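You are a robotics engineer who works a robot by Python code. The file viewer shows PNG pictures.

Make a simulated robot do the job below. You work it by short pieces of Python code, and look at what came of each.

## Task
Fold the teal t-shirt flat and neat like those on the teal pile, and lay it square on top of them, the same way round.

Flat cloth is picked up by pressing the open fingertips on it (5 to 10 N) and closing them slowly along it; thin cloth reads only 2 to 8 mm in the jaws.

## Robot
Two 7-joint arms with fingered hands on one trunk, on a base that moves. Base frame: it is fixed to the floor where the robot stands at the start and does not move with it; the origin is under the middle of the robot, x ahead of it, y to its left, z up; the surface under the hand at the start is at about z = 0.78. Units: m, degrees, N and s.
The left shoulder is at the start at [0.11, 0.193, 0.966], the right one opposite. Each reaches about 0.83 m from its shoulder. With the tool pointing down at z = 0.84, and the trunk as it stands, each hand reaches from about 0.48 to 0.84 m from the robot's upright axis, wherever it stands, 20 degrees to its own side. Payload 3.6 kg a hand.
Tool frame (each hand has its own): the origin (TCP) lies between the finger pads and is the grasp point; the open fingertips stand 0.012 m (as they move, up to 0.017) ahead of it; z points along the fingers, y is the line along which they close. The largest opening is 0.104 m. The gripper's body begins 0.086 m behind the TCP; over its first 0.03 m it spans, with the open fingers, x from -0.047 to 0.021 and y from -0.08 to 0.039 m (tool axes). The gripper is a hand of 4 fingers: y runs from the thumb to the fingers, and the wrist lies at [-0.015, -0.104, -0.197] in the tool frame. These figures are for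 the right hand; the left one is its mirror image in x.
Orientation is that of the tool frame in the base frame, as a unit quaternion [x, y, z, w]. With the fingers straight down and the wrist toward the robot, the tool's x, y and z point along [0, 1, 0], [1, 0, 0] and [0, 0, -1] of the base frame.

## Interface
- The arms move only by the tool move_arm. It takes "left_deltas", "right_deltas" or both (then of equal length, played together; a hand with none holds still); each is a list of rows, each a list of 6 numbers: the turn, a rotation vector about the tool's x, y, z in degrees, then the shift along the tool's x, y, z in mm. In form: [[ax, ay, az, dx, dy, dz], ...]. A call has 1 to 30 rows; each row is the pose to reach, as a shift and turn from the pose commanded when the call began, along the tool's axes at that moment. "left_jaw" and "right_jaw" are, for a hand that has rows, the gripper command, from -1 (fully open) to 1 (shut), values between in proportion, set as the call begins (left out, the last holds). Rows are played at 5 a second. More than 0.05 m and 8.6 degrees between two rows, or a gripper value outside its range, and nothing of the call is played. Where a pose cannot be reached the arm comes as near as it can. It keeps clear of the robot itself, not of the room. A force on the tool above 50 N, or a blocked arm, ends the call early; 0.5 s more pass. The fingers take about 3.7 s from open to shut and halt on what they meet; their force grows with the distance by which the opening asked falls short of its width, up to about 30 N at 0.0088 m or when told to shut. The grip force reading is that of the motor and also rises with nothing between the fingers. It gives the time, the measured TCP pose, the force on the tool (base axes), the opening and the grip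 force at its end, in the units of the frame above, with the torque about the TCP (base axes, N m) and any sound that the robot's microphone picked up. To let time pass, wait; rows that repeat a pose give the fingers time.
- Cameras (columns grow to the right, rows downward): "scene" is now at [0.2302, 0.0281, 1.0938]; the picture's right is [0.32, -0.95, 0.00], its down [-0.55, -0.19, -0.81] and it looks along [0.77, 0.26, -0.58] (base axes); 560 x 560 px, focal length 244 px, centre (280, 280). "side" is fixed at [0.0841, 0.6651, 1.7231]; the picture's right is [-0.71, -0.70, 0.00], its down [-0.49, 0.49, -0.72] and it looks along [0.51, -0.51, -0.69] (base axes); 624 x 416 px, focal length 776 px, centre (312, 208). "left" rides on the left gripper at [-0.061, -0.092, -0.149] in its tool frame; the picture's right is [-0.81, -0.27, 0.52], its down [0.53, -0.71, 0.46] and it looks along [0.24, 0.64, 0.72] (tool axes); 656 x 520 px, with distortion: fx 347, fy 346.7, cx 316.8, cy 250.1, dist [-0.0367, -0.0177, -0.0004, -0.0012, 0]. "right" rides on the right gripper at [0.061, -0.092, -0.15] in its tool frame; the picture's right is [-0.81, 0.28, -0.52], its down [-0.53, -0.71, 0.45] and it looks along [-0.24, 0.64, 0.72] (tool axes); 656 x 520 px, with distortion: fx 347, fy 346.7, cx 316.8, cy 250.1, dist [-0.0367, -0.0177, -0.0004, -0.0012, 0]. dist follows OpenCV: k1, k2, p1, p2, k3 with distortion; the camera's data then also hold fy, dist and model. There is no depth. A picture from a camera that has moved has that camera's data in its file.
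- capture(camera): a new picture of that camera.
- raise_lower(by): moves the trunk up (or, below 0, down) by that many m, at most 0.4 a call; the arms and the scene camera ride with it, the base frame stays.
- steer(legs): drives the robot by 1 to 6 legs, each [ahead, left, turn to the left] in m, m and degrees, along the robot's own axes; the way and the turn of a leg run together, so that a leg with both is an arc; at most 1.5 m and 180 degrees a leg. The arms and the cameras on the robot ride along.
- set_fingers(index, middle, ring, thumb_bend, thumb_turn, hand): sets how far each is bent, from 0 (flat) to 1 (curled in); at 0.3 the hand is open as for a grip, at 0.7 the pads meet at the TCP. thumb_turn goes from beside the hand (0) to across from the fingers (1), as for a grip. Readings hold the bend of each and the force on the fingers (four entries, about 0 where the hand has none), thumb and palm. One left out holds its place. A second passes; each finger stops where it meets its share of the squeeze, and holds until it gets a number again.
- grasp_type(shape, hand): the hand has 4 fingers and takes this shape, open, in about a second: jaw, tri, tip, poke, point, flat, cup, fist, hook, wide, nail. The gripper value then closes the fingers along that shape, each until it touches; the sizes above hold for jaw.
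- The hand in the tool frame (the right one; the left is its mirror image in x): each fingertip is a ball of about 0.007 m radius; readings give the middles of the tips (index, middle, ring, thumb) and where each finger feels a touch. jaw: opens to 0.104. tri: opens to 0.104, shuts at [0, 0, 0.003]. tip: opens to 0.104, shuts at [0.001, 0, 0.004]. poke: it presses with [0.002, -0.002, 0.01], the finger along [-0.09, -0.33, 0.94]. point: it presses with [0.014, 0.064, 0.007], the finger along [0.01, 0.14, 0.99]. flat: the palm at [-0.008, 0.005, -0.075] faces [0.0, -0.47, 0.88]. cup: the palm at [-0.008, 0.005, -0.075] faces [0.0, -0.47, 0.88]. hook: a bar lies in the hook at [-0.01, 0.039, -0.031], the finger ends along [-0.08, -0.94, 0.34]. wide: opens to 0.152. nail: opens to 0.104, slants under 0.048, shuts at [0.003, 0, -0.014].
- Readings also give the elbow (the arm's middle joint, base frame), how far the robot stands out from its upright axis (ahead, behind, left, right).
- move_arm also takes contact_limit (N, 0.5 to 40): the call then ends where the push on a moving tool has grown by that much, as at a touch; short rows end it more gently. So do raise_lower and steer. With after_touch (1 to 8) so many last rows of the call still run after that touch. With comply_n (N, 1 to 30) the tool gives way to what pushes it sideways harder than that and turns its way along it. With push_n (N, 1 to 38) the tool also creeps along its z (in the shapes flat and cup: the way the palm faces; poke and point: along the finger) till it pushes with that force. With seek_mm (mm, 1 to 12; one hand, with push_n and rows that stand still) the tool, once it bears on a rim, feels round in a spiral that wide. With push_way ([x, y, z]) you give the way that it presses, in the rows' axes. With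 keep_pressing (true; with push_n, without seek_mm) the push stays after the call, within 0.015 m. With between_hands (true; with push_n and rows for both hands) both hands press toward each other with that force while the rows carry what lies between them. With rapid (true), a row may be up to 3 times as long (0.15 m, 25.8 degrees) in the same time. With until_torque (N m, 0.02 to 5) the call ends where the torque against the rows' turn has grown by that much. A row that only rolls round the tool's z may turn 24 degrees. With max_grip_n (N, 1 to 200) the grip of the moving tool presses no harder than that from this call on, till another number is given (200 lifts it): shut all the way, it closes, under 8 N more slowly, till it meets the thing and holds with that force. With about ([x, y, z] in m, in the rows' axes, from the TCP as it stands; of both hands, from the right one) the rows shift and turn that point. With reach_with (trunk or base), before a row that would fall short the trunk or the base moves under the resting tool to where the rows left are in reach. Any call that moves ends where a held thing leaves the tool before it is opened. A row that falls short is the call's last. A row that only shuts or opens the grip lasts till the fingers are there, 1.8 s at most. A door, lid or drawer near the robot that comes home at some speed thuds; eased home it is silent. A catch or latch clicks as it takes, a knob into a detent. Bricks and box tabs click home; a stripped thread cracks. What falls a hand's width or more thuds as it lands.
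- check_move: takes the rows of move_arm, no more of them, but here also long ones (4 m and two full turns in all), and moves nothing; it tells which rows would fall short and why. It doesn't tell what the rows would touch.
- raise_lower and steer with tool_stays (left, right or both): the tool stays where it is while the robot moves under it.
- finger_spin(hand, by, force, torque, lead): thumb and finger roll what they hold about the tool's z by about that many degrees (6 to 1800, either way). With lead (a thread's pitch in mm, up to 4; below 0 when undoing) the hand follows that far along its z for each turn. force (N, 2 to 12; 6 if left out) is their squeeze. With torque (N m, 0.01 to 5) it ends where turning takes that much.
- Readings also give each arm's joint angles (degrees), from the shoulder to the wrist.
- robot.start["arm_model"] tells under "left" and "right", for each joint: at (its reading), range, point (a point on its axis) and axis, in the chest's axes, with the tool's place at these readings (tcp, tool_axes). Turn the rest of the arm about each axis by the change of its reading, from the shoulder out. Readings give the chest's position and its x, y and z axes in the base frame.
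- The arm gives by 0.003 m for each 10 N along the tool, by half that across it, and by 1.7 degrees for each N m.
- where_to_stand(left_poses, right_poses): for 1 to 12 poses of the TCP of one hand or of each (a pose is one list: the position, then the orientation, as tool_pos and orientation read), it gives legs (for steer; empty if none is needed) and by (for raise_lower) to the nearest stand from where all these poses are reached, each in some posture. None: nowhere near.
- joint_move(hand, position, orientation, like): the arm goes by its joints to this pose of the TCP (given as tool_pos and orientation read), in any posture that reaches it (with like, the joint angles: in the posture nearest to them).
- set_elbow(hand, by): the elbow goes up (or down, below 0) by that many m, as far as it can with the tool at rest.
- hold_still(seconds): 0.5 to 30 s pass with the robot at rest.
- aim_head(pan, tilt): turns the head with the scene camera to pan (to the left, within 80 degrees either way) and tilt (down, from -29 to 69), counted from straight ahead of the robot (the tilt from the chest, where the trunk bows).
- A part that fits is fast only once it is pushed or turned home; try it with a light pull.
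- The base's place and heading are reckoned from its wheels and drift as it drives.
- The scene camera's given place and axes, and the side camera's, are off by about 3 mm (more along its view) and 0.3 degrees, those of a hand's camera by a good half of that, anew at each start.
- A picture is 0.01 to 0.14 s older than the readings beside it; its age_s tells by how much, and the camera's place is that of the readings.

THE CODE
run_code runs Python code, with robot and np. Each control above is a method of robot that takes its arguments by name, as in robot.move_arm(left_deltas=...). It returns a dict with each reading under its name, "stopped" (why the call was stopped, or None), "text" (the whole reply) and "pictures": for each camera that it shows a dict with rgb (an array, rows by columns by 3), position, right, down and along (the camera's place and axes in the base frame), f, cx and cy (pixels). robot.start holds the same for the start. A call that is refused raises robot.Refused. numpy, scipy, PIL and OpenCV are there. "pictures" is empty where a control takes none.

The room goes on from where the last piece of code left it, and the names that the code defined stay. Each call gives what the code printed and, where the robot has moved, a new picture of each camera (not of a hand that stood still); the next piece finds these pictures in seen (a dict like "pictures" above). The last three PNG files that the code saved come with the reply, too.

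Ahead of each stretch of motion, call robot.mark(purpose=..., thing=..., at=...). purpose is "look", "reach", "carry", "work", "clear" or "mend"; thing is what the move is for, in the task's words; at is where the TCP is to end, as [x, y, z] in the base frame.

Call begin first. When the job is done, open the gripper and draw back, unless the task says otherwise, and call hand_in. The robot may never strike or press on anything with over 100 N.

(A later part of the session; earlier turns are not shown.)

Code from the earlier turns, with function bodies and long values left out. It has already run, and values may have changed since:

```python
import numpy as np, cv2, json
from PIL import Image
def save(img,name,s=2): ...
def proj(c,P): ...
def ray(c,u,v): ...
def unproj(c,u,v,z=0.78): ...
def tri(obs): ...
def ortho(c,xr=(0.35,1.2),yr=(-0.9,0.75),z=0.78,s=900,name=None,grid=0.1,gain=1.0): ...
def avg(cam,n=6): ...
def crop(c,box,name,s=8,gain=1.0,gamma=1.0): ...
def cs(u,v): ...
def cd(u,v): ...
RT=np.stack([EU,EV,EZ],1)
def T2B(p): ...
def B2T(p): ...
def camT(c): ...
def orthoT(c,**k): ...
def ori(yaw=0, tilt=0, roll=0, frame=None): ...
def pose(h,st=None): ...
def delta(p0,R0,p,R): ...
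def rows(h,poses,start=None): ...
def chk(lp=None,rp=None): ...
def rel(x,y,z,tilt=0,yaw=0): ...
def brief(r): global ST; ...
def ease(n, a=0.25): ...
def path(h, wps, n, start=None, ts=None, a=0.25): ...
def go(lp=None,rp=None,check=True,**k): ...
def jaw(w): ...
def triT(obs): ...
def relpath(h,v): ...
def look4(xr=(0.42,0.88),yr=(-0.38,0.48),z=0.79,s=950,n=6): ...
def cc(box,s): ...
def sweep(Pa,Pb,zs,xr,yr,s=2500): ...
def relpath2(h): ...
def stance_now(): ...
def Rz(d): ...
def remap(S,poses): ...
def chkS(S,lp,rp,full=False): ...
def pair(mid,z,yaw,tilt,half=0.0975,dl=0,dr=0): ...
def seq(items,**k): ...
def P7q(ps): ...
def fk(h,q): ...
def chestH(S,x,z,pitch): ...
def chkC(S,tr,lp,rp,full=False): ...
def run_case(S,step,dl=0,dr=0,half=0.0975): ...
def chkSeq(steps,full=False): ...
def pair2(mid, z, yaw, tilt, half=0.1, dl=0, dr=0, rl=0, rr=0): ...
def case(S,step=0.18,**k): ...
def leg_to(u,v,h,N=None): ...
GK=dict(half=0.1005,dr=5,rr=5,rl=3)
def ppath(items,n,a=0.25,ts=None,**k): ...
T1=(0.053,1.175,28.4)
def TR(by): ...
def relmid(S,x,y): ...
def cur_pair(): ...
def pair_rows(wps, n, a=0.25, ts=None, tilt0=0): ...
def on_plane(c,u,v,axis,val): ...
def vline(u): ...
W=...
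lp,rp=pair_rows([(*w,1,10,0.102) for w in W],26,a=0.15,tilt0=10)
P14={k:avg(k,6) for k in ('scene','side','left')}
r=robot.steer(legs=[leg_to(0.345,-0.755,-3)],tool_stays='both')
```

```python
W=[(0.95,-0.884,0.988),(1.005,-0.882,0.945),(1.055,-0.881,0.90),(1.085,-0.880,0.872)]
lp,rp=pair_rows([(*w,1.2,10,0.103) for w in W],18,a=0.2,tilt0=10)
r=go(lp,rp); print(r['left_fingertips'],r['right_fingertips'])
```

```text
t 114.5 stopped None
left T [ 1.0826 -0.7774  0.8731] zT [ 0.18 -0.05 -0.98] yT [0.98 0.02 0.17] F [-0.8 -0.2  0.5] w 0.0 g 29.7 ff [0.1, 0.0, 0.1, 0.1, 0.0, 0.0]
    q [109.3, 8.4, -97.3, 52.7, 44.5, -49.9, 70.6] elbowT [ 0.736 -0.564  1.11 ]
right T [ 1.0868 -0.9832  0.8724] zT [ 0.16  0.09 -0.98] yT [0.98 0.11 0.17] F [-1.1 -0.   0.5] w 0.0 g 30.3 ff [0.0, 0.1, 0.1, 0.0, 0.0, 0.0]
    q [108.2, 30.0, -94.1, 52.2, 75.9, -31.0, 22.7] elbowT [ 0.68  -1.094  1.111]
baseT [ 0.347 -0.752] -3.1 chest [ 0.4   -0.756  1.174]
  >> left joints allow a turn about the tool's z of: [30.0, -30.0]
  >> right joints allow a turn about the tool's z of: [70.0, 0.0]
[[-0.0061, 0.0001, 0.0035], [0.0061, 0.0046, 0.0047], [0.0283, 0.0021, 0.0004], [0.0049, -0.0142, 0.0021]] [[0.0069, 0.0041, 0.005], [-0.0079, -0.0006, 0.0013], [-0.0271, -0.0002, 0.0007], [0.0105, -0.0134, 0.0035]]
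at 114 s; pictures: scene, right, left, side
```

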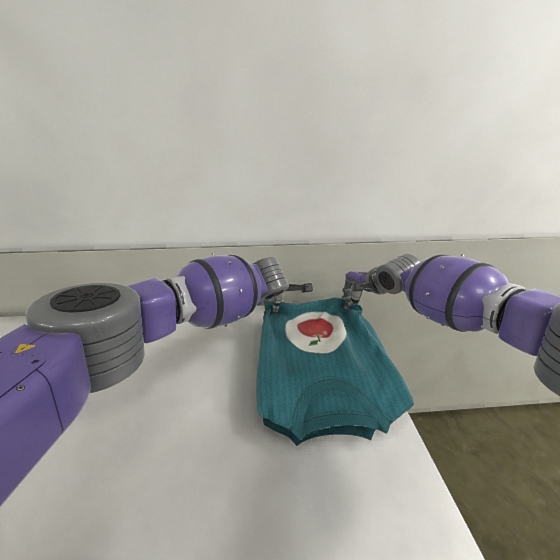

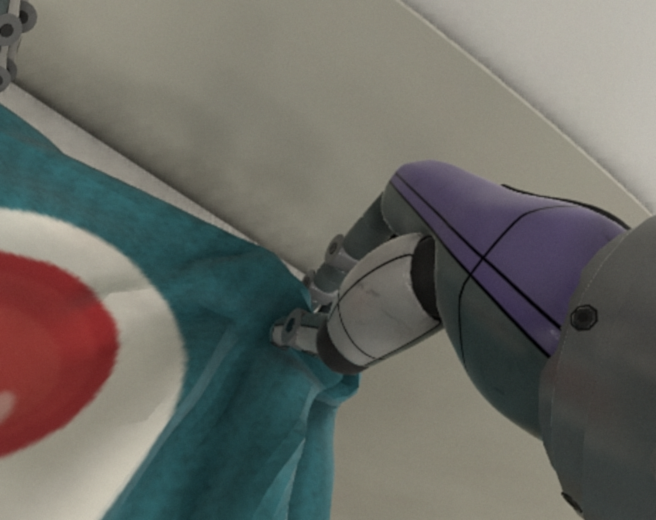

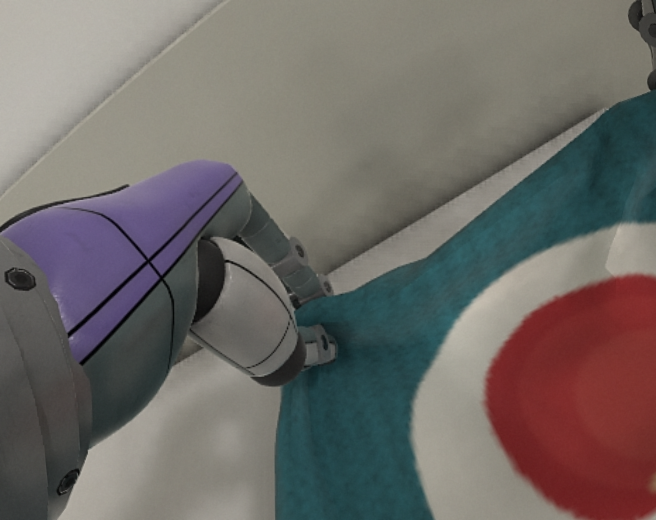

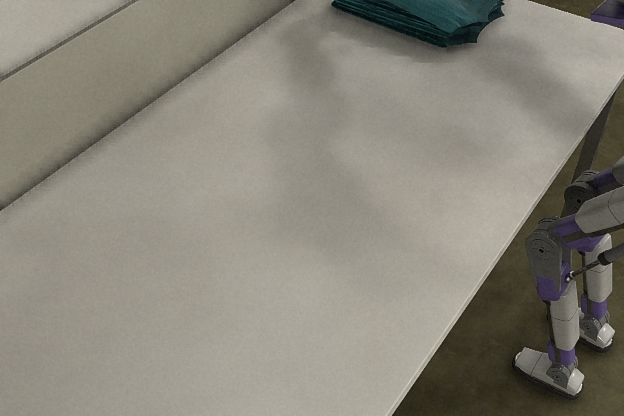

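```python
P15={k:avg(k,6) for k in ('scene','side','left','right')}
crop(P15['side'],(320,0,520,70),'c1.png',7,2.4,0.85)
crop(P15['scene'],(240,280,430,460),'c2.png',6,1.7,0.85)
o=[orthoT(P15['scene'],xr=(0.68,1.2),yr=(-1.12,-0.66),z=z,s=1150,grid=0.05,gain=1.6) for z in (0.78,0.83,0.85)]
Image.fromarray(np.hstack(o)).save('ortho.png')
```

```text
at 114 s; pictures: c1.png, c2.png, ortho.png
```

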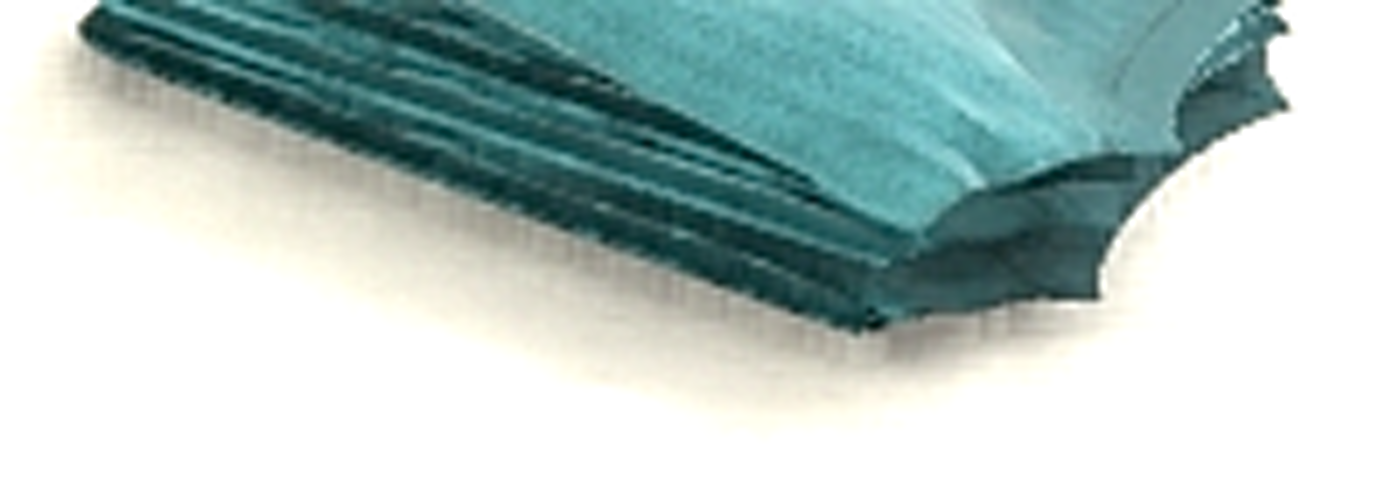

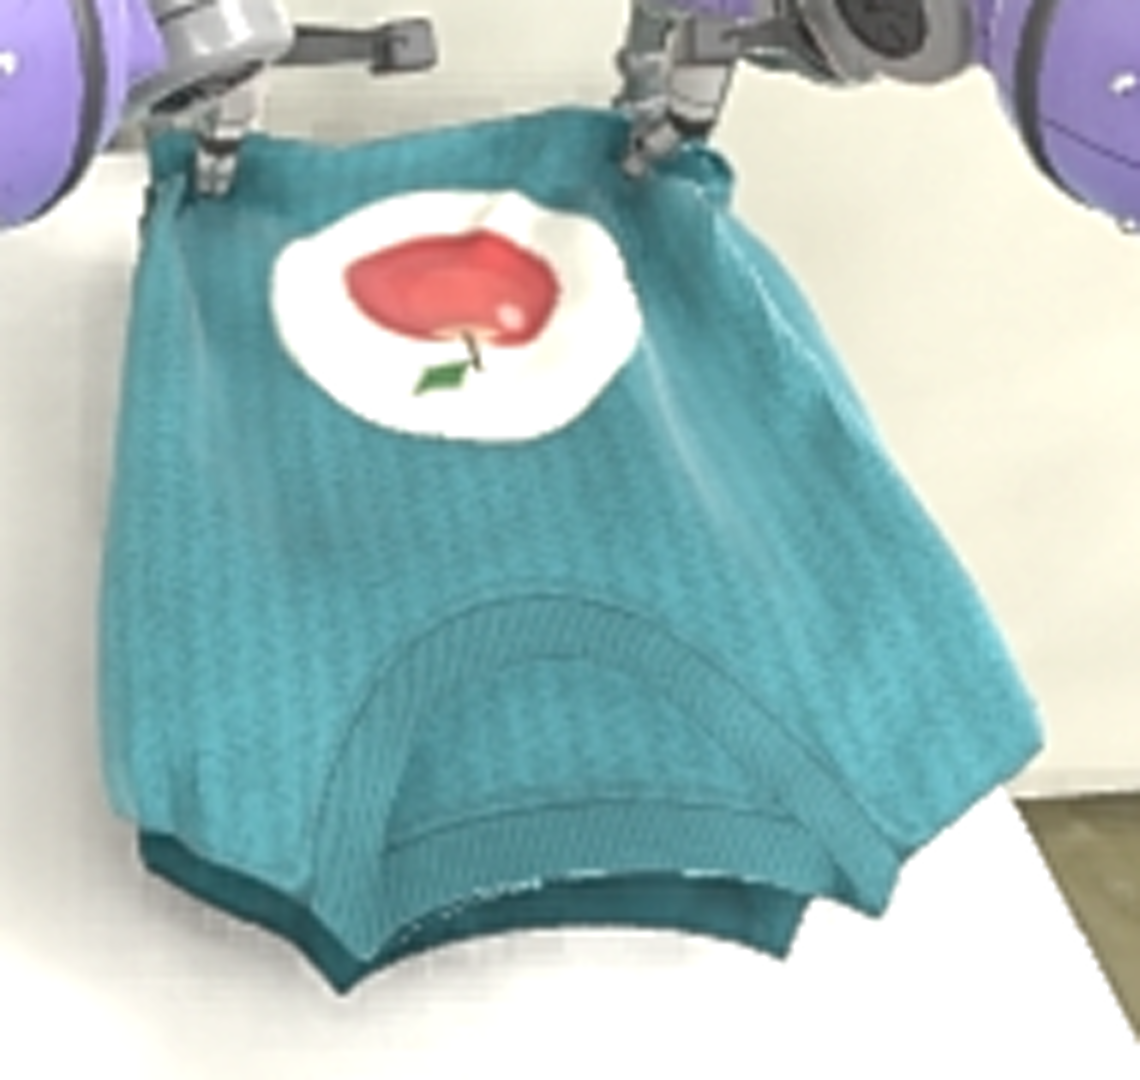

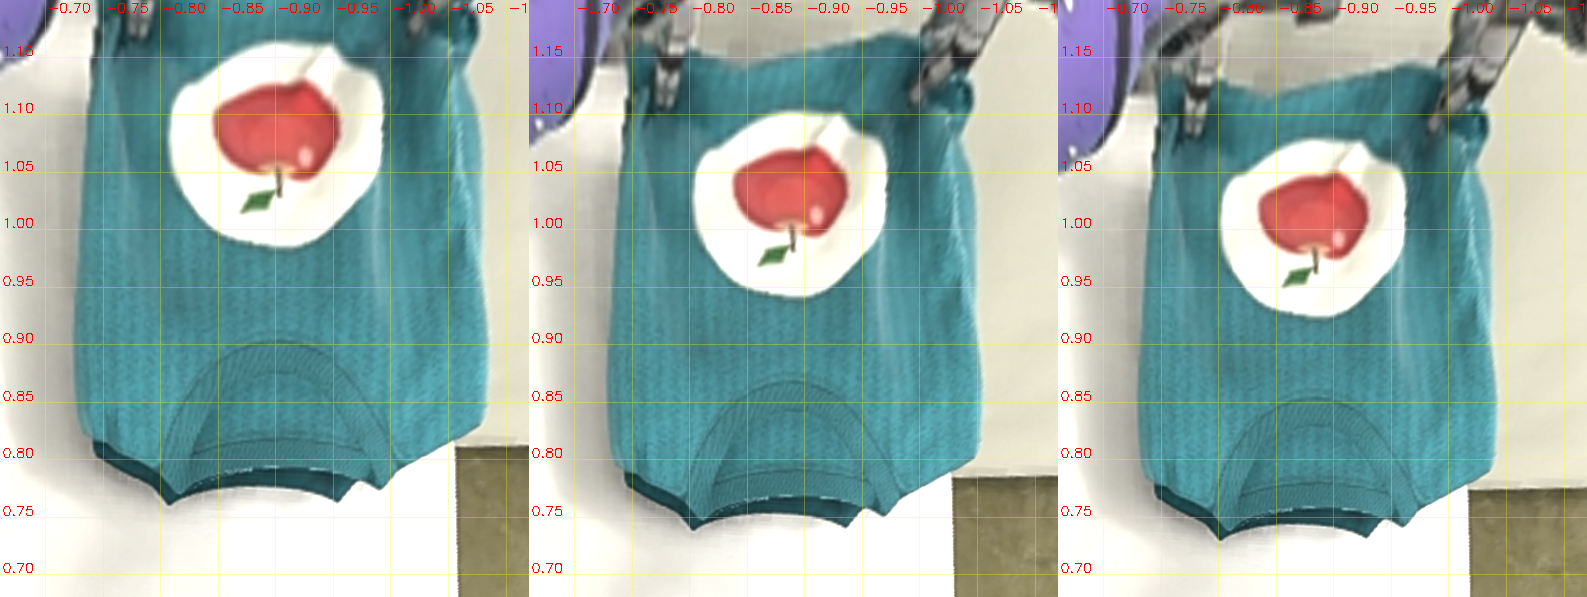

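```python
lp,rp=pair_rows([(1.096,-0.877,0.863,1.2,10,0.103)],5,tilt0=10)
r=go(lp,rp)
```

```text
t 115.7 stopped None
left T [ 1.0932 -0.7735  0.8639] zT [ 0.17 -0.04 -0.98] yT [0.98 0.03 0.17] F [-2.1 -1.   2.4] w 0.0 g 29.7 ff [0.1, 0.0, 0.0, 0.1, 0.0, 0.0]
    q [108.1, 5.7, -96.9, 45.9, 45.7, -47.5, 67.4] elbowT [ 0.734 -0.579  1.104]
right T [ 1.097  -0.9802  0.8641] zT [ 0.16  0.08 -0.98] yT [0.98 0.11 0.17] F [-1.8 -0.4  2.2] w 0.0 g 30.2 ff [0.0, 0.1, 0.1, 0.0, 0.1, 0.0]
    q [106.8, 26.1, -92.6, 45.2, 79.2, -30.6, 16.8] elbowT [ 0.688 -1.075  1.104]
baseT [ 0.347 -0.752] -3.1 chest [ 0.399 -0.756  1.174]
  >> left joints allow a turn about the tool's z of: [30.0, -30.0]
  >> right joints allow a turn about the tool's z of: [0.0, 0.0]
at 116 s; pictures: scene, right, left, side
```

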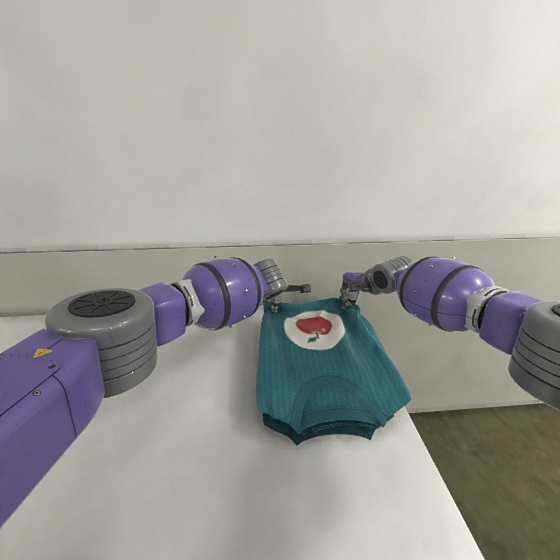

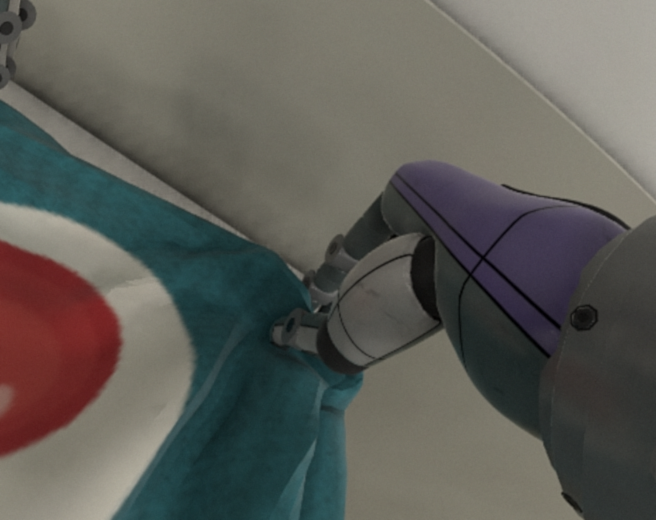

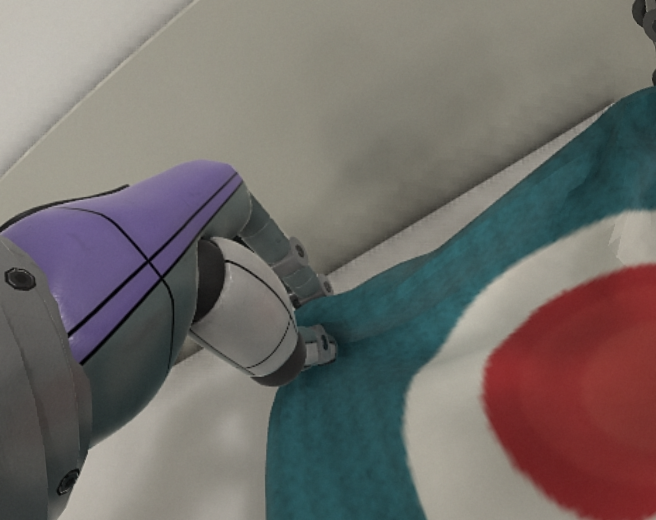

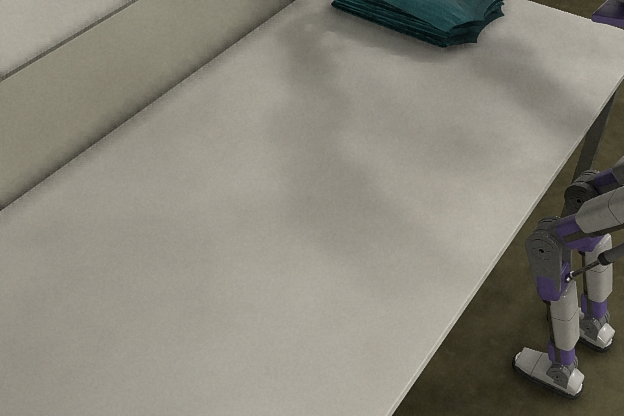

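```python
robot.mark(purpose='clear',thing='folded teal t-shirt on the pile',at=list(T2B([1.07,-0.77,0.99])))
def relpath3(h,sg):
    p,R=pose(h); p=B2T(p)
    W=[(0.019*(i+1)/11,0,0.008*(i+1)/11) for i in range(11)]+[(0.021,0,0.016),(0.022,0,0.031),(0.021,0,0.052),(0.015,0.002,0.078),(0.003,0.005,0.102),(-0.012,0.009,0.12),(-0.024,0.012,0.129)]
    return [(T2B(p+[du,sg*dv,dz]),R) for du,dv,dz in W]
r=go(relpath3('left',1),relpath3('right',-1),left_jaw=jaw(0.07),right_jaw=jaw(0.07))
```

```text
t 120.0 stopped None
left T [ 1.07   -0.761   0.9912] zT [ 0.18 -0.04 -0.98] yT [0.98 0.02 0.18] F [-0.3 -0.1  0.1] w 0.0704 g 0.0 ff [0.1, 0.0, 0.0, 0.1, 0.0, 0.0]
    q [120.9, 15.5, -93.9, 66.4, 52.1, -61.8, 67.5] elbowT [ 0.738 -0.525  1.175]
right T [ 1.0742 -0.9922  0.9921] zT [ 0.17  0.08 -0.98] yT [0.98 0.11 0.18] F [ 0.2 -0.1 -0.1] w 0.0699 g 0.1 ff [0.1, 0.0, 0.0, 0.1, 0.0, 0.0]
    q [120.7, 36.6, -93.7, 63.8, 77.8, -43.3, 25.4] elbowT [ 0.667 -1.125  1.172]
baseT [ 0.347 -0.752] -3.1 chest [ 0.4   -0.756  1.173]
  >> left joints allow a turn about the tool's z of: [70.0, -50.0]
  >> right joints allow a turn about the tool's z of: [80.0, -40.0]
at 120 s; pictures: scene, right, left, side
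```

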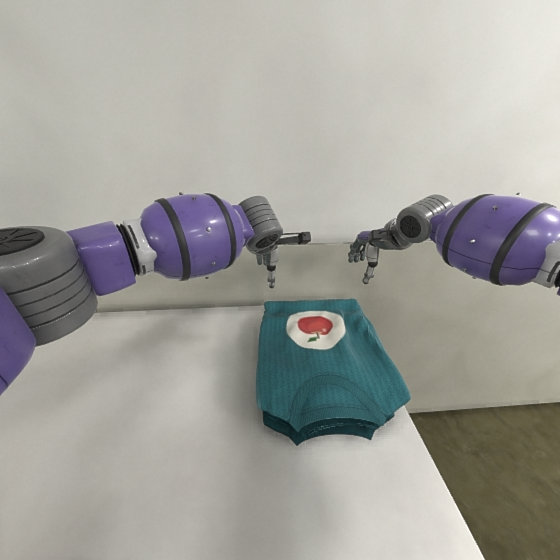

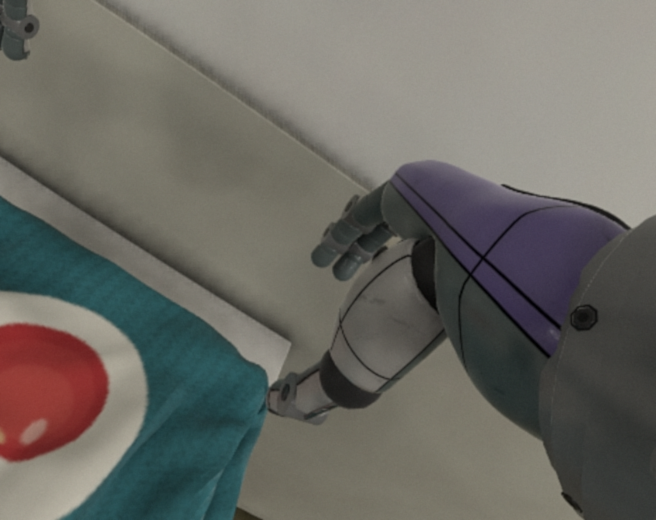

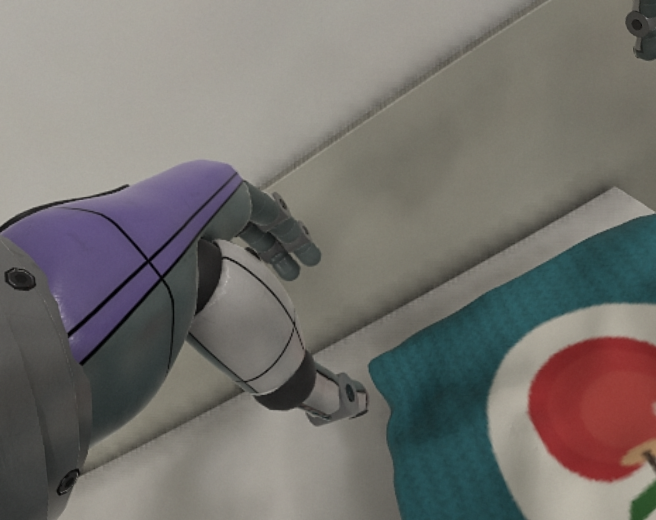

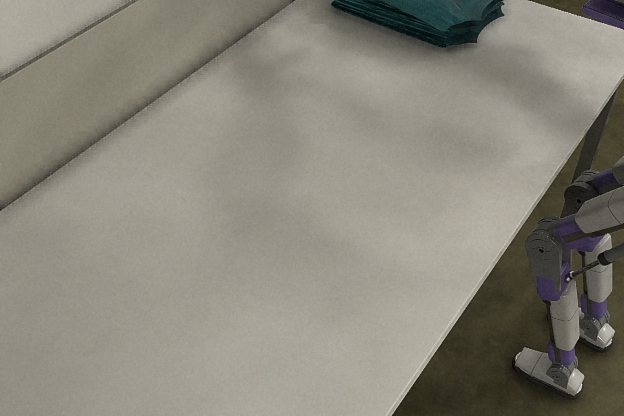

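```python
P16={k:avg(k,6) for k in ('scene','side','left','right')}
robot.mark(purpose='clear',thing='folded teal t-shirt on the pile',at=list(T2B([0.78,-0.70,1.04])))
lp=path('left',[([0.79,-0.70,1.04],pose('left')[1])],11); rp=path('right',[([0.79,-1.05,1.04],pose('right')[1])],11)
r=go(lp,rp,left_jaw=-1,right_jaw=-1)
P17={k:avg(k,8) for k in ('scene','side','left','right')}
o=[orthoT(P17[k],xr=(0.68,1.2),yr=(-1.12,-0.66),z=0.855,s=1150,grid=0.05,gain=1.6) for k in ('left','scene','right')]
o2=[orthoT(P16[k],xr=(0.68,1.2),yr=(-1.12,-0.66),z=0.855,s=1150,grid=0.05,gain=1.6) for k in ('left','side','right')]
Image.fromarray(np.vstack([np.hstack(o),np.hstack(o2)])).save('ortho.png')
crop(P17['side'],(320,0,520,70),'c1.png',7,2.4,0.85)
```

```text
t 122.5 stopped None
left T [ 0.7904 -0.6998  1.0407] zT [ 0.18 -0.04 -0.98] yT [0.98 0.02 0.18] F [-0.1  0.   0.3] w 0.0979 g 0.1 ff [0.0, 0.0, 0.0, 0.0, 0.1, 0.0]
    q [132.1, 41.8, -90.6, 140.7, 56.3, -95.8, 102.4] elbowT [ 0.682 -0.391  1.221]
right T [ 0.7905 -1.0513  1.0409] zT [ 0.17  0.08 -0.98] yT [0.98 0.11 0.18] F [ 0.1 -0.4  0.1] w 0.095 g 0.0 ff [0.1, 0.1, 0.0, 0.1, 0.0, 0.0]
    q [129.9, 88.8, -89.7, 133.0, 71.5, -58.6, 42.2] elbowT [ 0.426 -1.262  1.17 ]
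baseT [ 0.347 -0.752] -3.1 chest [ 0.4   -0.756  1.172]
  >> left joints allow a turn about the tool's z of: [260.0, -70.0]
  >> right joints allow a turn about the tool's z of: [140.0, -210.0]
at 125 s; pictures: scene, right, left, side, ortho.png, c1.png
```

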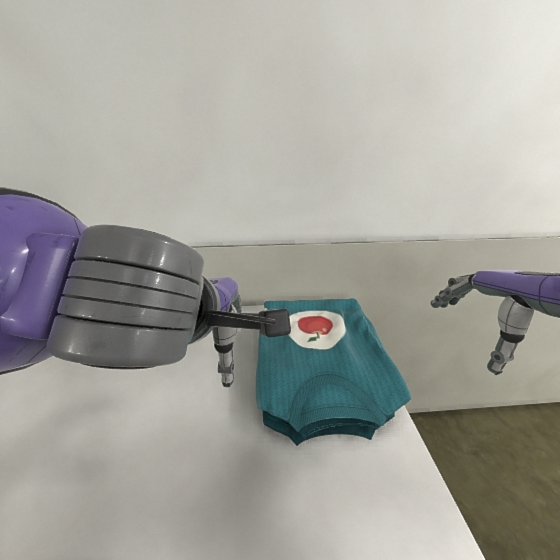

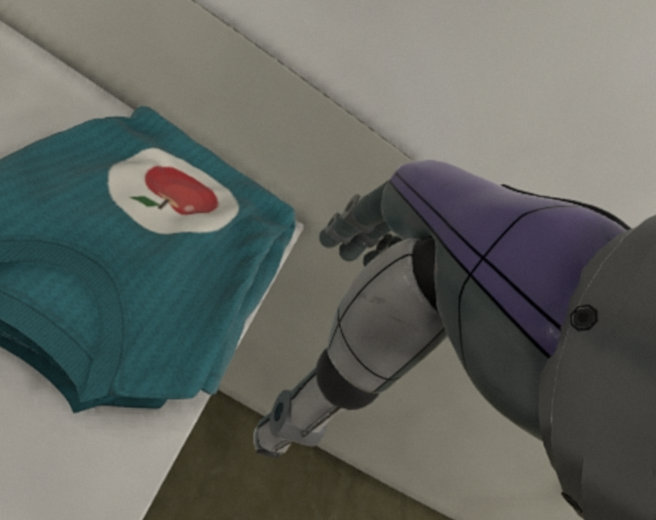

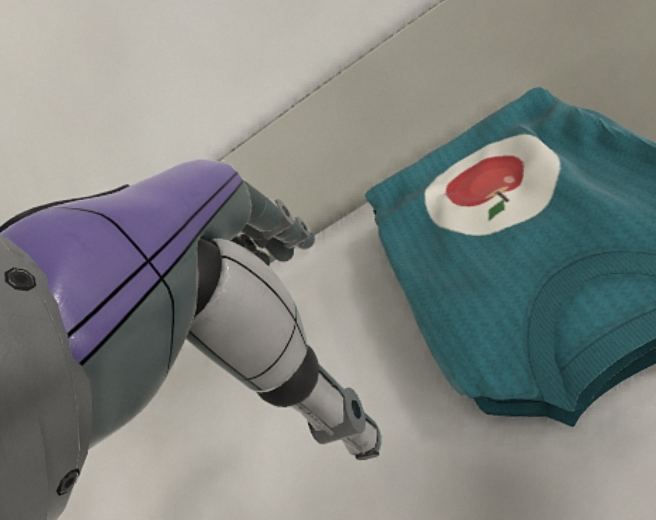

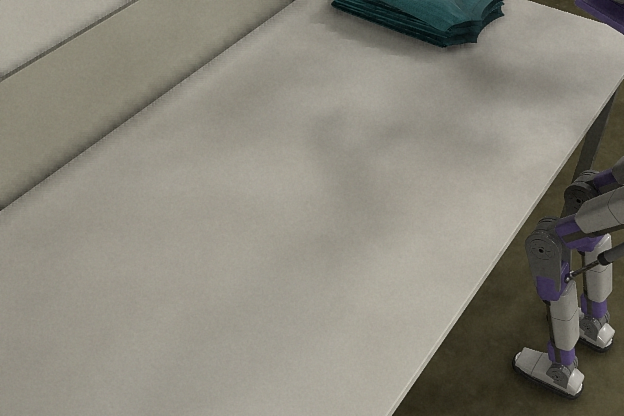

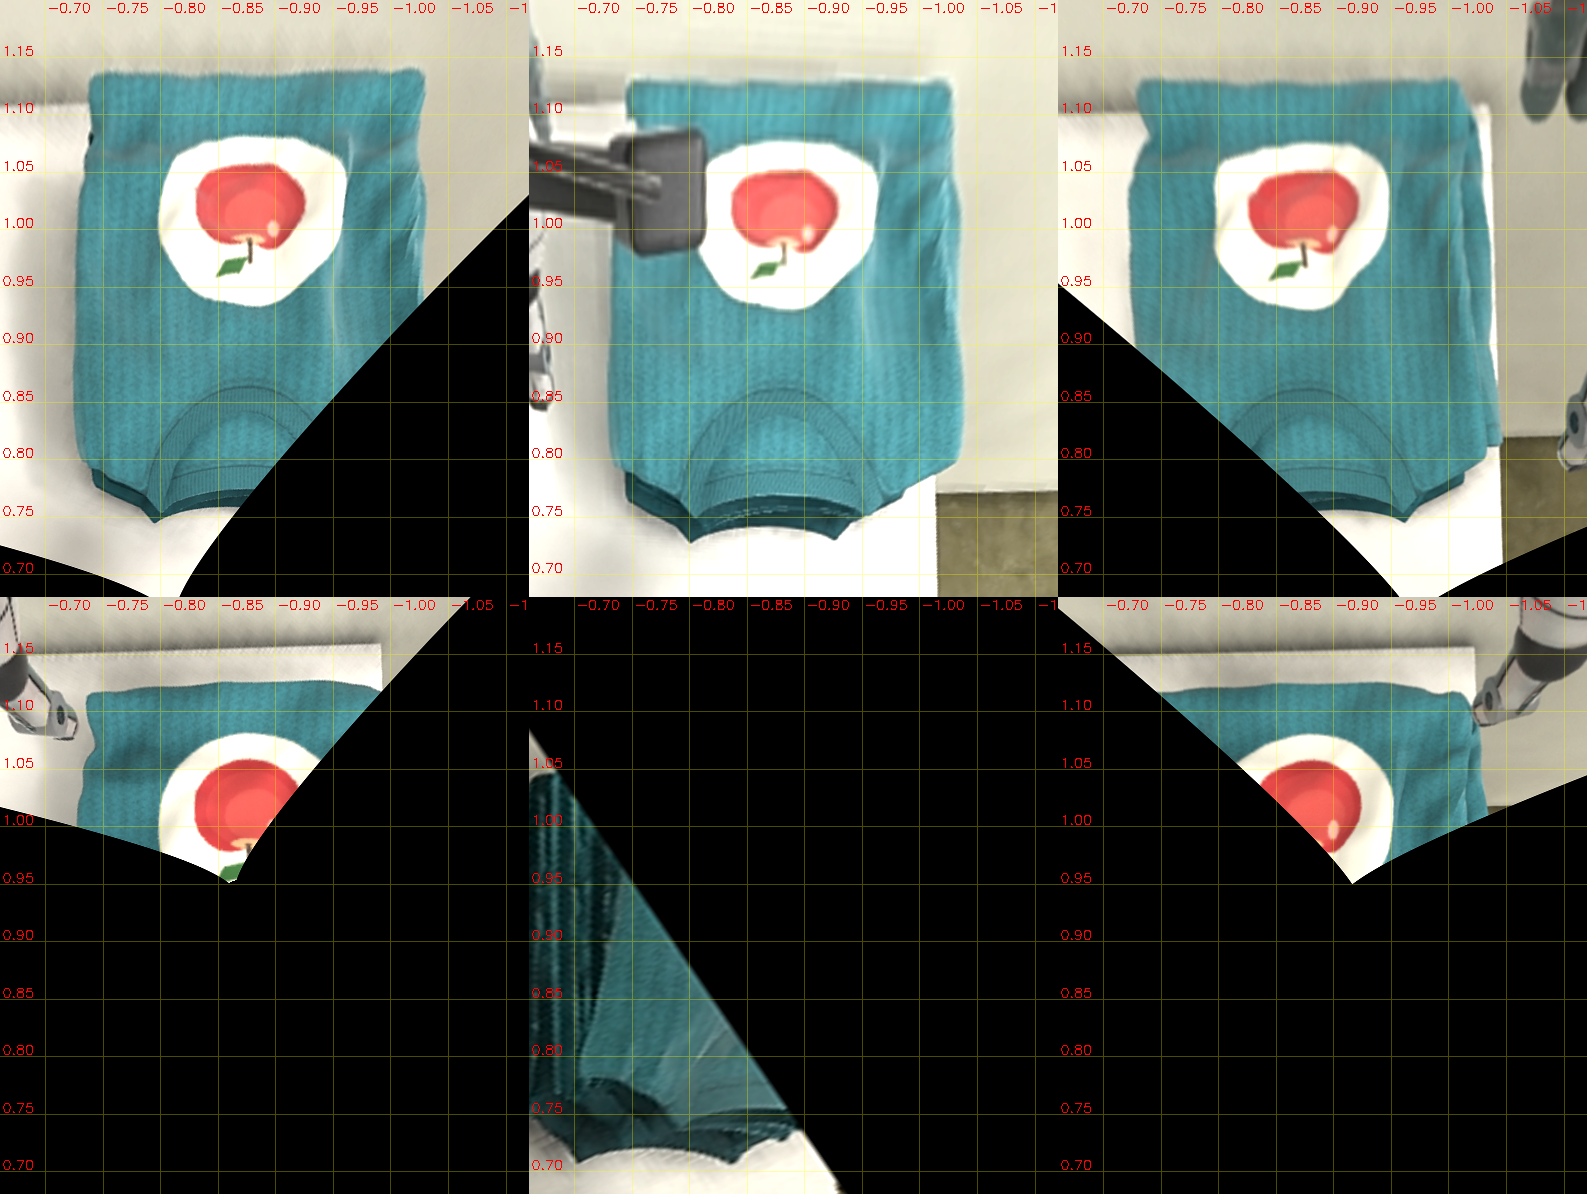

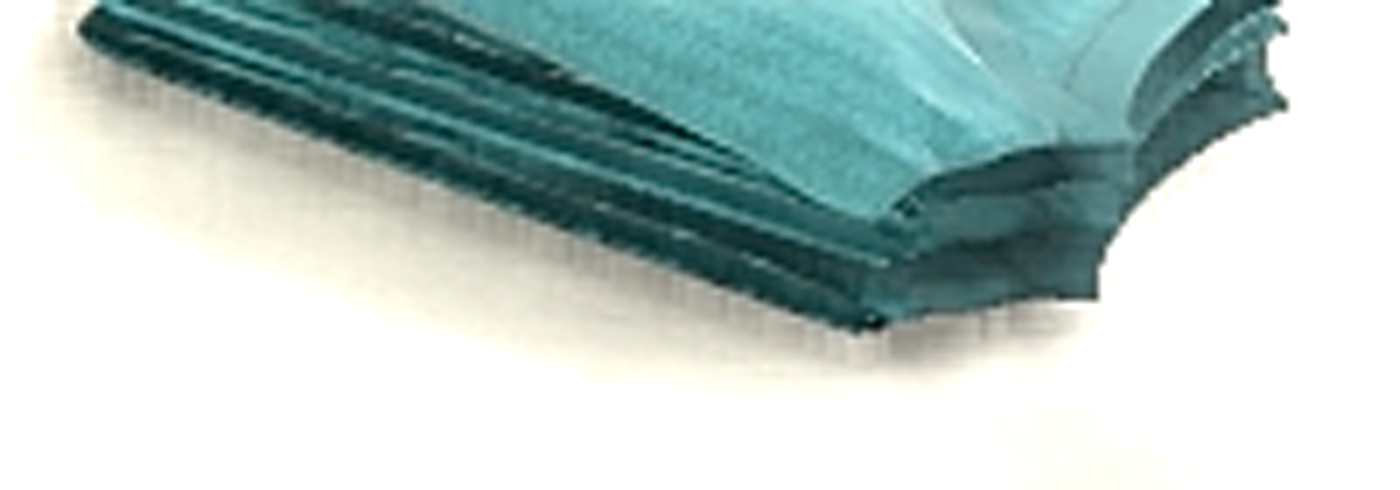

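```python
P18={k:avg(k,12) for k in ('scene','left','right')}
crop(P18['right'],(0,80,340,440),'c1.png',3.6,2.0,0.9)
crop(P18['left'],(340,70,656,440),'c2.png',3.6,2.0,0.9)
# plane-sweep stereo between the two hand cameras
from scipy.ndimage import gaussian_filter
xr=(0.72,1.16); yr=(-1.08,-0.70); s=1000
zs=np.arange(0.80,0.90,0.0015); sc_=[]
def hp(c,z):
    a=orthoT(c,xr=xr,yr=yr,z=z,s=s,grid=0).astype(float).sum(-1); m=a>0
    a=np.log(a+10); return gaussian_filter(a,0.8)-gaussian_filter(a,4),m
for z in zs:
    A,ma=hp(P18['left'],z);B,mb=hp(P18['right'],z)
    g=lambda x:gaussian_filter(x,9)
    n=g(A*B)/np.sqrt(g(A*A)*g(B*B)+1e-12); n[~(ma&mb)]=-1; sc_.append(n)
sc_=np.array(sc_); H=zs[sc_.argmax(0)]; Q=sc_.max(0)
vs=np.arange(-0.74,-1.04,-0.03)
print('u\\v  ',' '.join('%6.2f'%v for v in vs))
for u in np.arange(1.12,0.75,-0.03):
    i=int((xr[1]-u)*s); print('%.2f '%u,' '.join(('%6.3f'%H[i,int((yr[1]-v)*s)] if Q[i,int((yr[1]-v)*s)]>0.4 else '     -') for v in vs))
L,R_,S_=P18['left'],P18['right'],P18['scene']
print('far right',triT([(L,540,88),(R_,294,209),(S_,356,299)]))
print('far left',triT([(L,366,194),(R_,141,106),(S_,264,302)]))
print('right hem corner',triT([(R_,213,394),(S_,410,399)]))
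print('right shoulder',triT([(R_,194,397),(S_,395,412)]))
print('pile right shoulder',B2T(unproj(R_,165,406,0.785)),'pile neck R',B2T(unproj(R_,75,412,0.78)),'pile neck L',B2T(unproj(L,574,426,0.78)),'pile left shoulder',B2T(unproj(L,487,414,0.785)))
```

```text
u\v    -0.74  -0.77  -0.80  -0.83  -0.86  -0.89  -0.92  -0.95  -0.98  -1.01  -1.04
1.12       -      -      -  0.840  0.812      -      -      -      -      -      -
1.09       -      -      -  0.839  0.818      -      -      -  0.818      -  0.849
1.06       -  0.821  0.863  0.849      -      -  0.873  0.872      -  0.842  0.849
1.03   0.864  0.818  0.863      -      -      -  0.860  0.872  0.830      -  0.855
1.00   0.861  0.857  0.857  0.861      -      -  0.858  0.869  0.861  0.804      -
0.97   0.858  0.855  0.864  0.864  0.858  0.858      -  0.867  0.858  0.806      -
0.94   0.858  0.812  0.863  0.863      -  0.851  0.864  0.869      -      -      -
0.91       -  0.848  0.863  0.860  0.879  0.845  0.852  0.812      -      -      -
0.88       -      -  0.866  0.890  0.890      -      -      -      -      -      -
0.85       -      -      -      -      -  0.864      -      -      -      -      -
0.82       -      -      -      -      -      -      -      -      -      -      -
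0.79       -      -      -      -      -      -      -      -      -      -      -
0.76       -      -      -      -      -      -      -      -      -      -      -
far right (array([ 1.0917, -1.0092,  0.8806]), [array([ 2.9, -1. ]), array([0.4, 0.6]), array([-1.5, -0.4])])
far left (array([ 1.0976, -0.7439,  0.8741]), [array([2.2, 0.4]), array([ 0.9, -1.4]), array([-0.8,  0.1])])
right hem corner (array([ 0.8232, -1.05  ,  0.8211]), [array([-1.9,  5.6]), array([-1.5, -2.7])])
right shoulder (array([ 0.8366, -1.0398,  0.754 ]), [array([-2.5,  6.9]), array([-1.9, -3.6])])
pile right shoulder [ 0.8089 -1.0159  0.785 ] pile neck R [ 0.7642 -0.9501  0.78  ] pile neck L [ 0.7613 -0.8041  0.78  ] pile left shoulder [ 0.7987 -0.7409  0.785 ]
at 130 s; pictures: c1.png, c2.png
```

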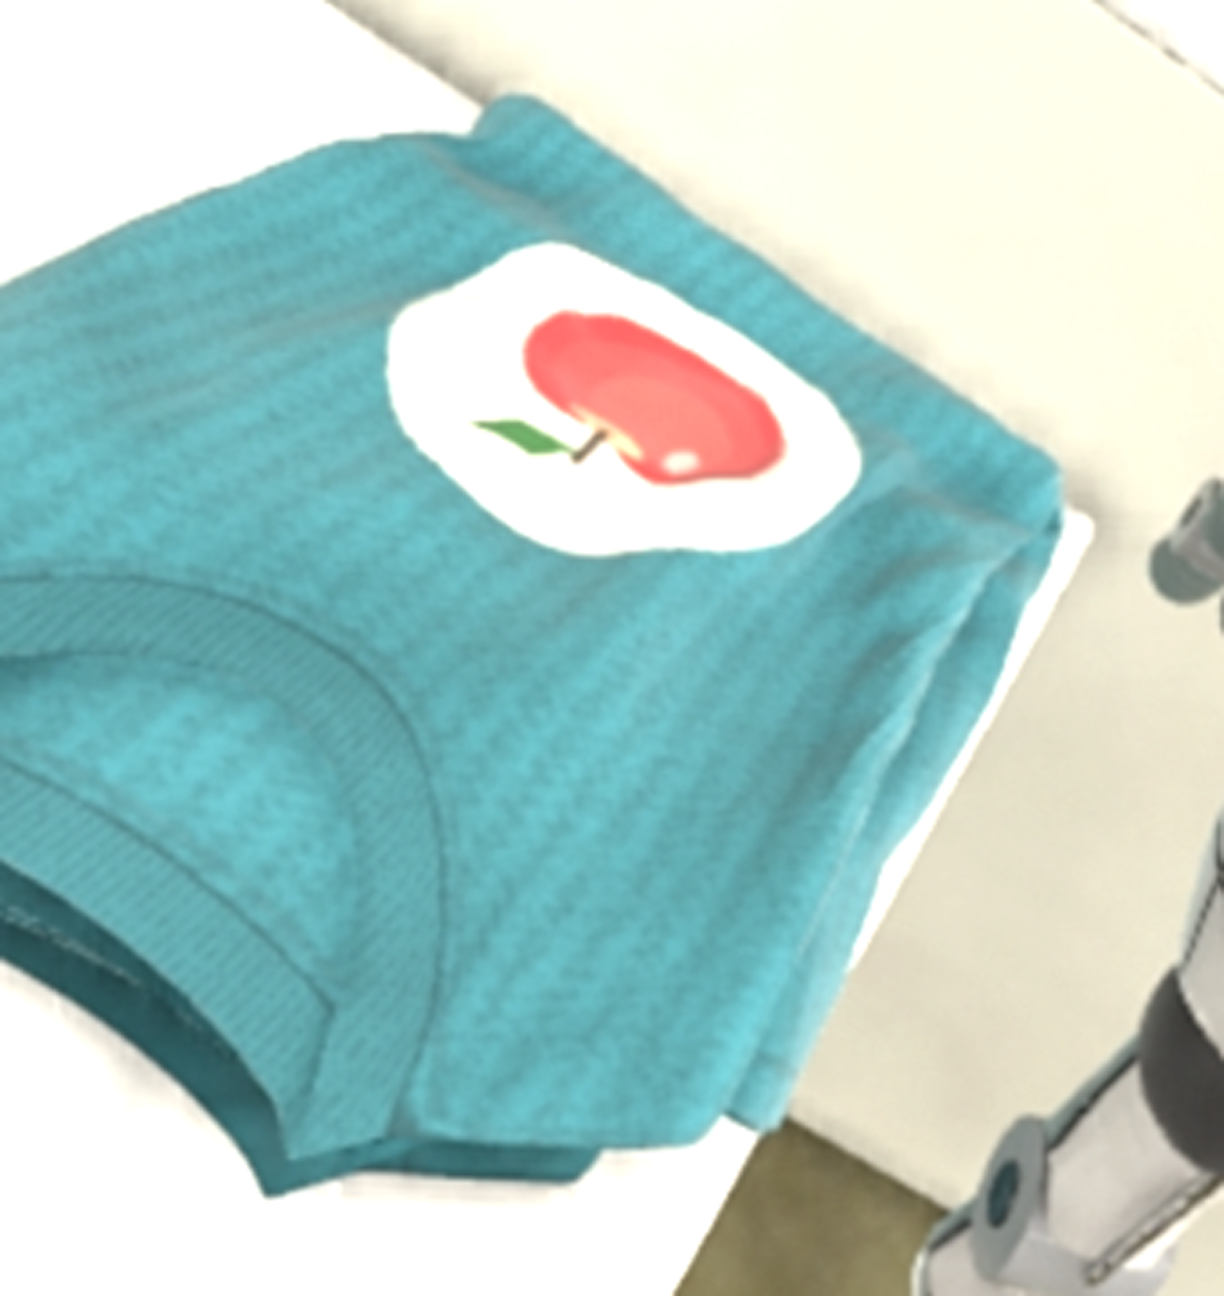

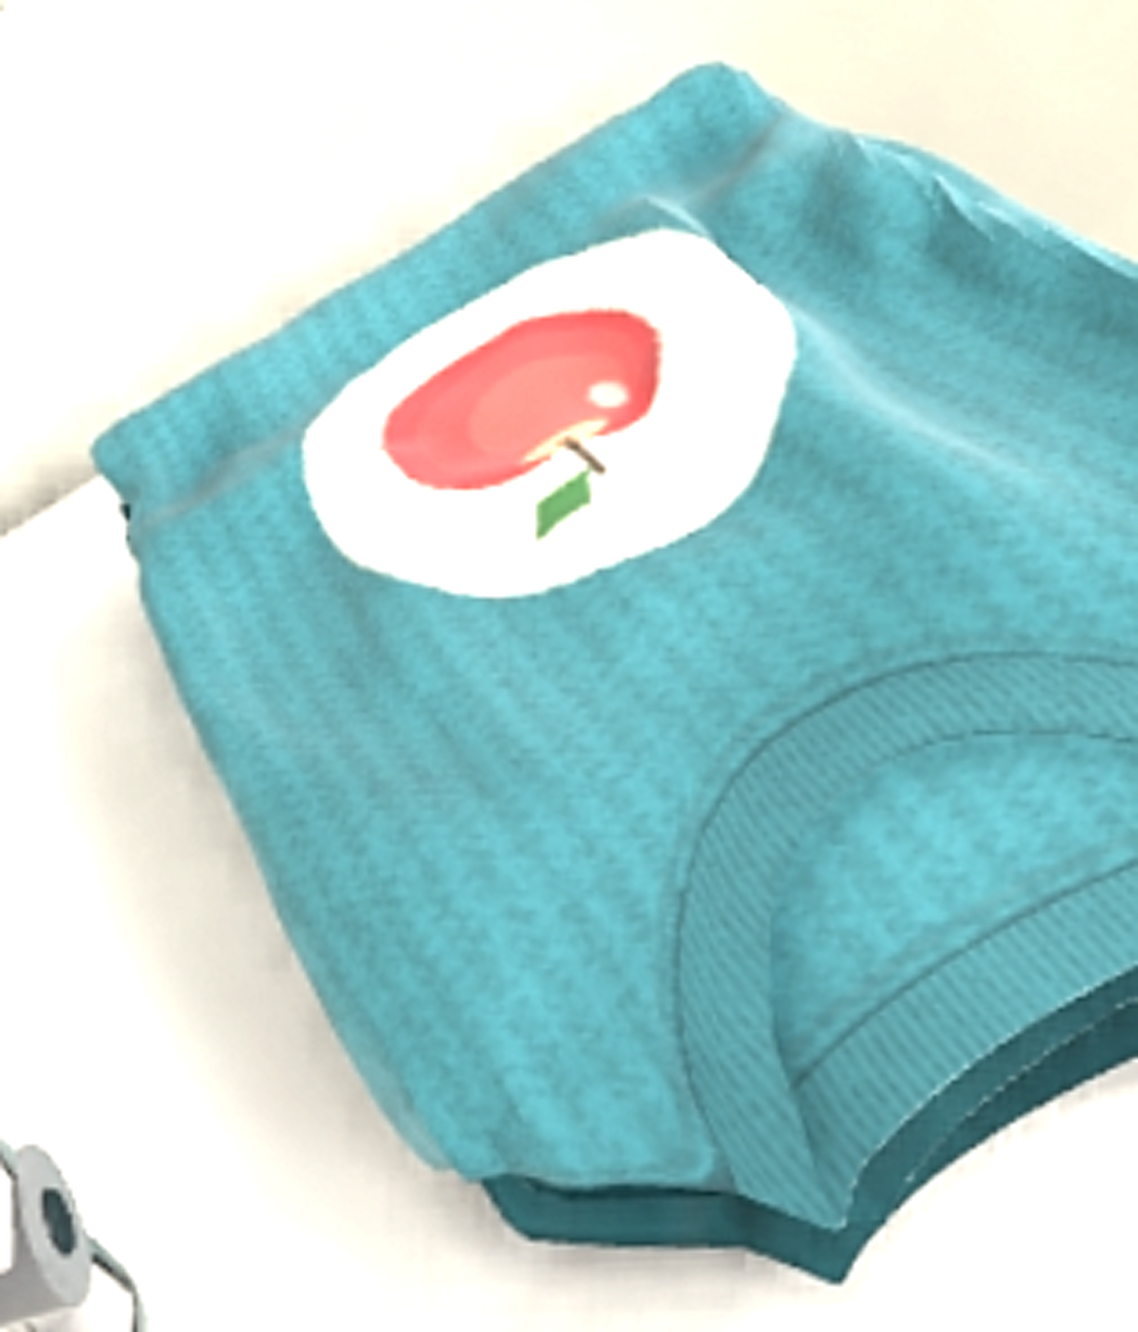

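```python
r=robot.hold_still(seconds=0.5) if False else None
RP=ori(-3,0,15)
print((RT.T@RP[:,2]).round(2))
robot.mark(purpose='reach',thing='folded teal t-shirt, overhanging right edge',at=list(T2B([0.8875,-1.076,0.83])))
rp=path('right',[([0.875,-1.088,0.90],RP),([0.8875,-1.076,0.829],RP)],13,ts=[0,0.7,1])
print(chk(None,rp+[(T2B([0.8875,-1.018,0.846]),RP)]).split('\n')[0])
r=go(None,rp,right_jaw=jaw(0.07))
```

```text
[ 0.01  0.26 -0.97]
every row is in reach
t 133.4 stopped None
left T [ 0.7908 -0.7     1.0406] zT [ 0.18 -0.04 -0.98] yT [0.98 0.03 0.18] F [-0.4 -0.1  0.3] w 0.0979 g 0.0 ff [0.0, 0.0, 0.0, 0.0, 0.1, 0.0]
    q [132.0, 41.8, -90.7, 140.6, 56.2, -95.7, 102.3] elbowT [ 0.683 -0.391  1.222]
right T [ 0.8864 -1.0747  0.8276] zT [ 0.01  0.26 -0.96] yT [ 1.   -0.05 -0.01] F [ 0.2 -0.   0.4] w 0.0704 g 0.1 ff [0.0, 0.1, 0.1, 0.1, 0.0, 0.1]
    q [110.5, 67.5, -107.2, 96.7, 68.3, -28.2, 47.1] elbowT [ 0.535 -1.234  1.135]
baseT [ 0.347 -0.752] -3.1 chest [ 0.4   -0.756  1.173]
  >> right joints allow a turn about the tool's z of: [150.0, 0.0]
at 133 s; pictures: scene, right, side
```

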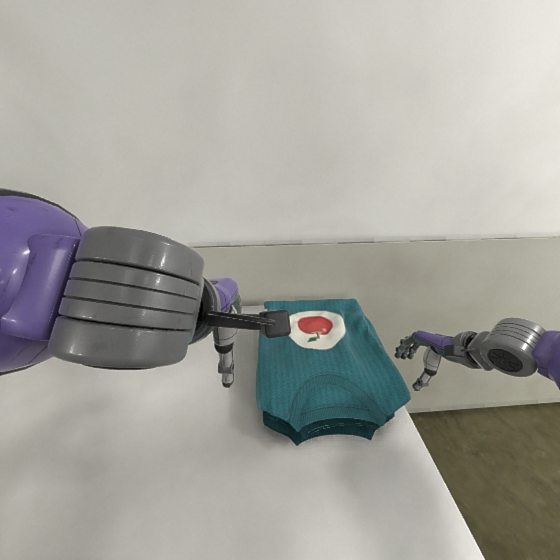

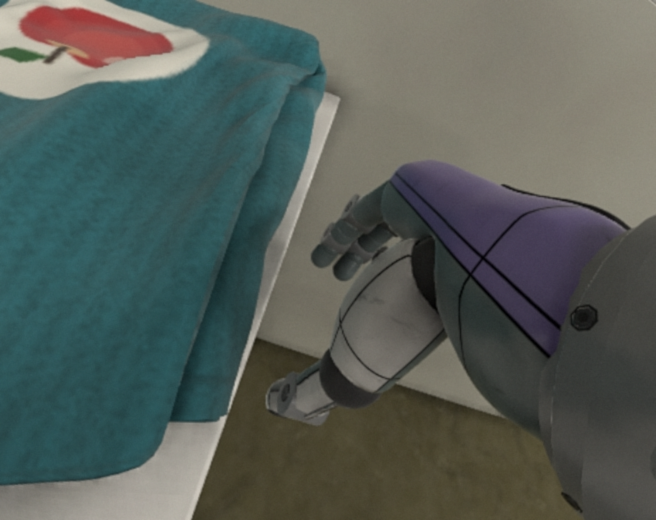

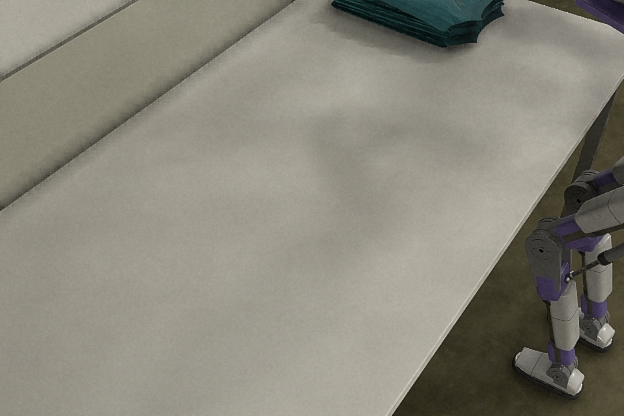

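```python
P19={k:avg(k,6) for k in ('scene','right')}
R1=P18['right'];R2=P19['right']
a=cc((0,80),3.6)
print('hem corner',triT([(R1,*a(775,1130)),(R2,222,421),(P18['scene'],410,399)]))
print('hem corner 2view',triT([(R1,*a(775,1130)),(R2,222,421)]))
print('hem seam',triT([(R1,*a(810,1068)),(R2,233,392)]))
print('shoulder',triT([(R1,*a(700,1140)),(R2,150,460)]))
o=[orthoT(c,xr=(0.74,1.16),yr=(-1.12,-0.92),z=z,s=1900,grid=0.02,gain=1.9) for z in (0.825,0.85) for c in (R1,R2)]
Image.fromarray(np.hstack(o)).save('ortho.png')
```

```text
hem corner (array([ 0.8268, -1.0518,  0.817 ]), [array([-1.8,  5.3]), array([0.6, 3.5]), array([-2.1, -3.2])])
hem corner 2view (array([ 0.826 , -1.0501,  0.8301]), [array([0.5, 0.7]), array([-1.6, -1.5])])
hem seam (array([ 0.8319, -1.0486,  0.8568]), [array([1.5, 2.2]), array([-5.1, -5. ])])
shoulder (array([ 0.8043, -1.033 ,  0.8512]), [array([0.6, 1. ]), array([-2. , -2.5])])
at 133 s; pictures: ortho.png
```

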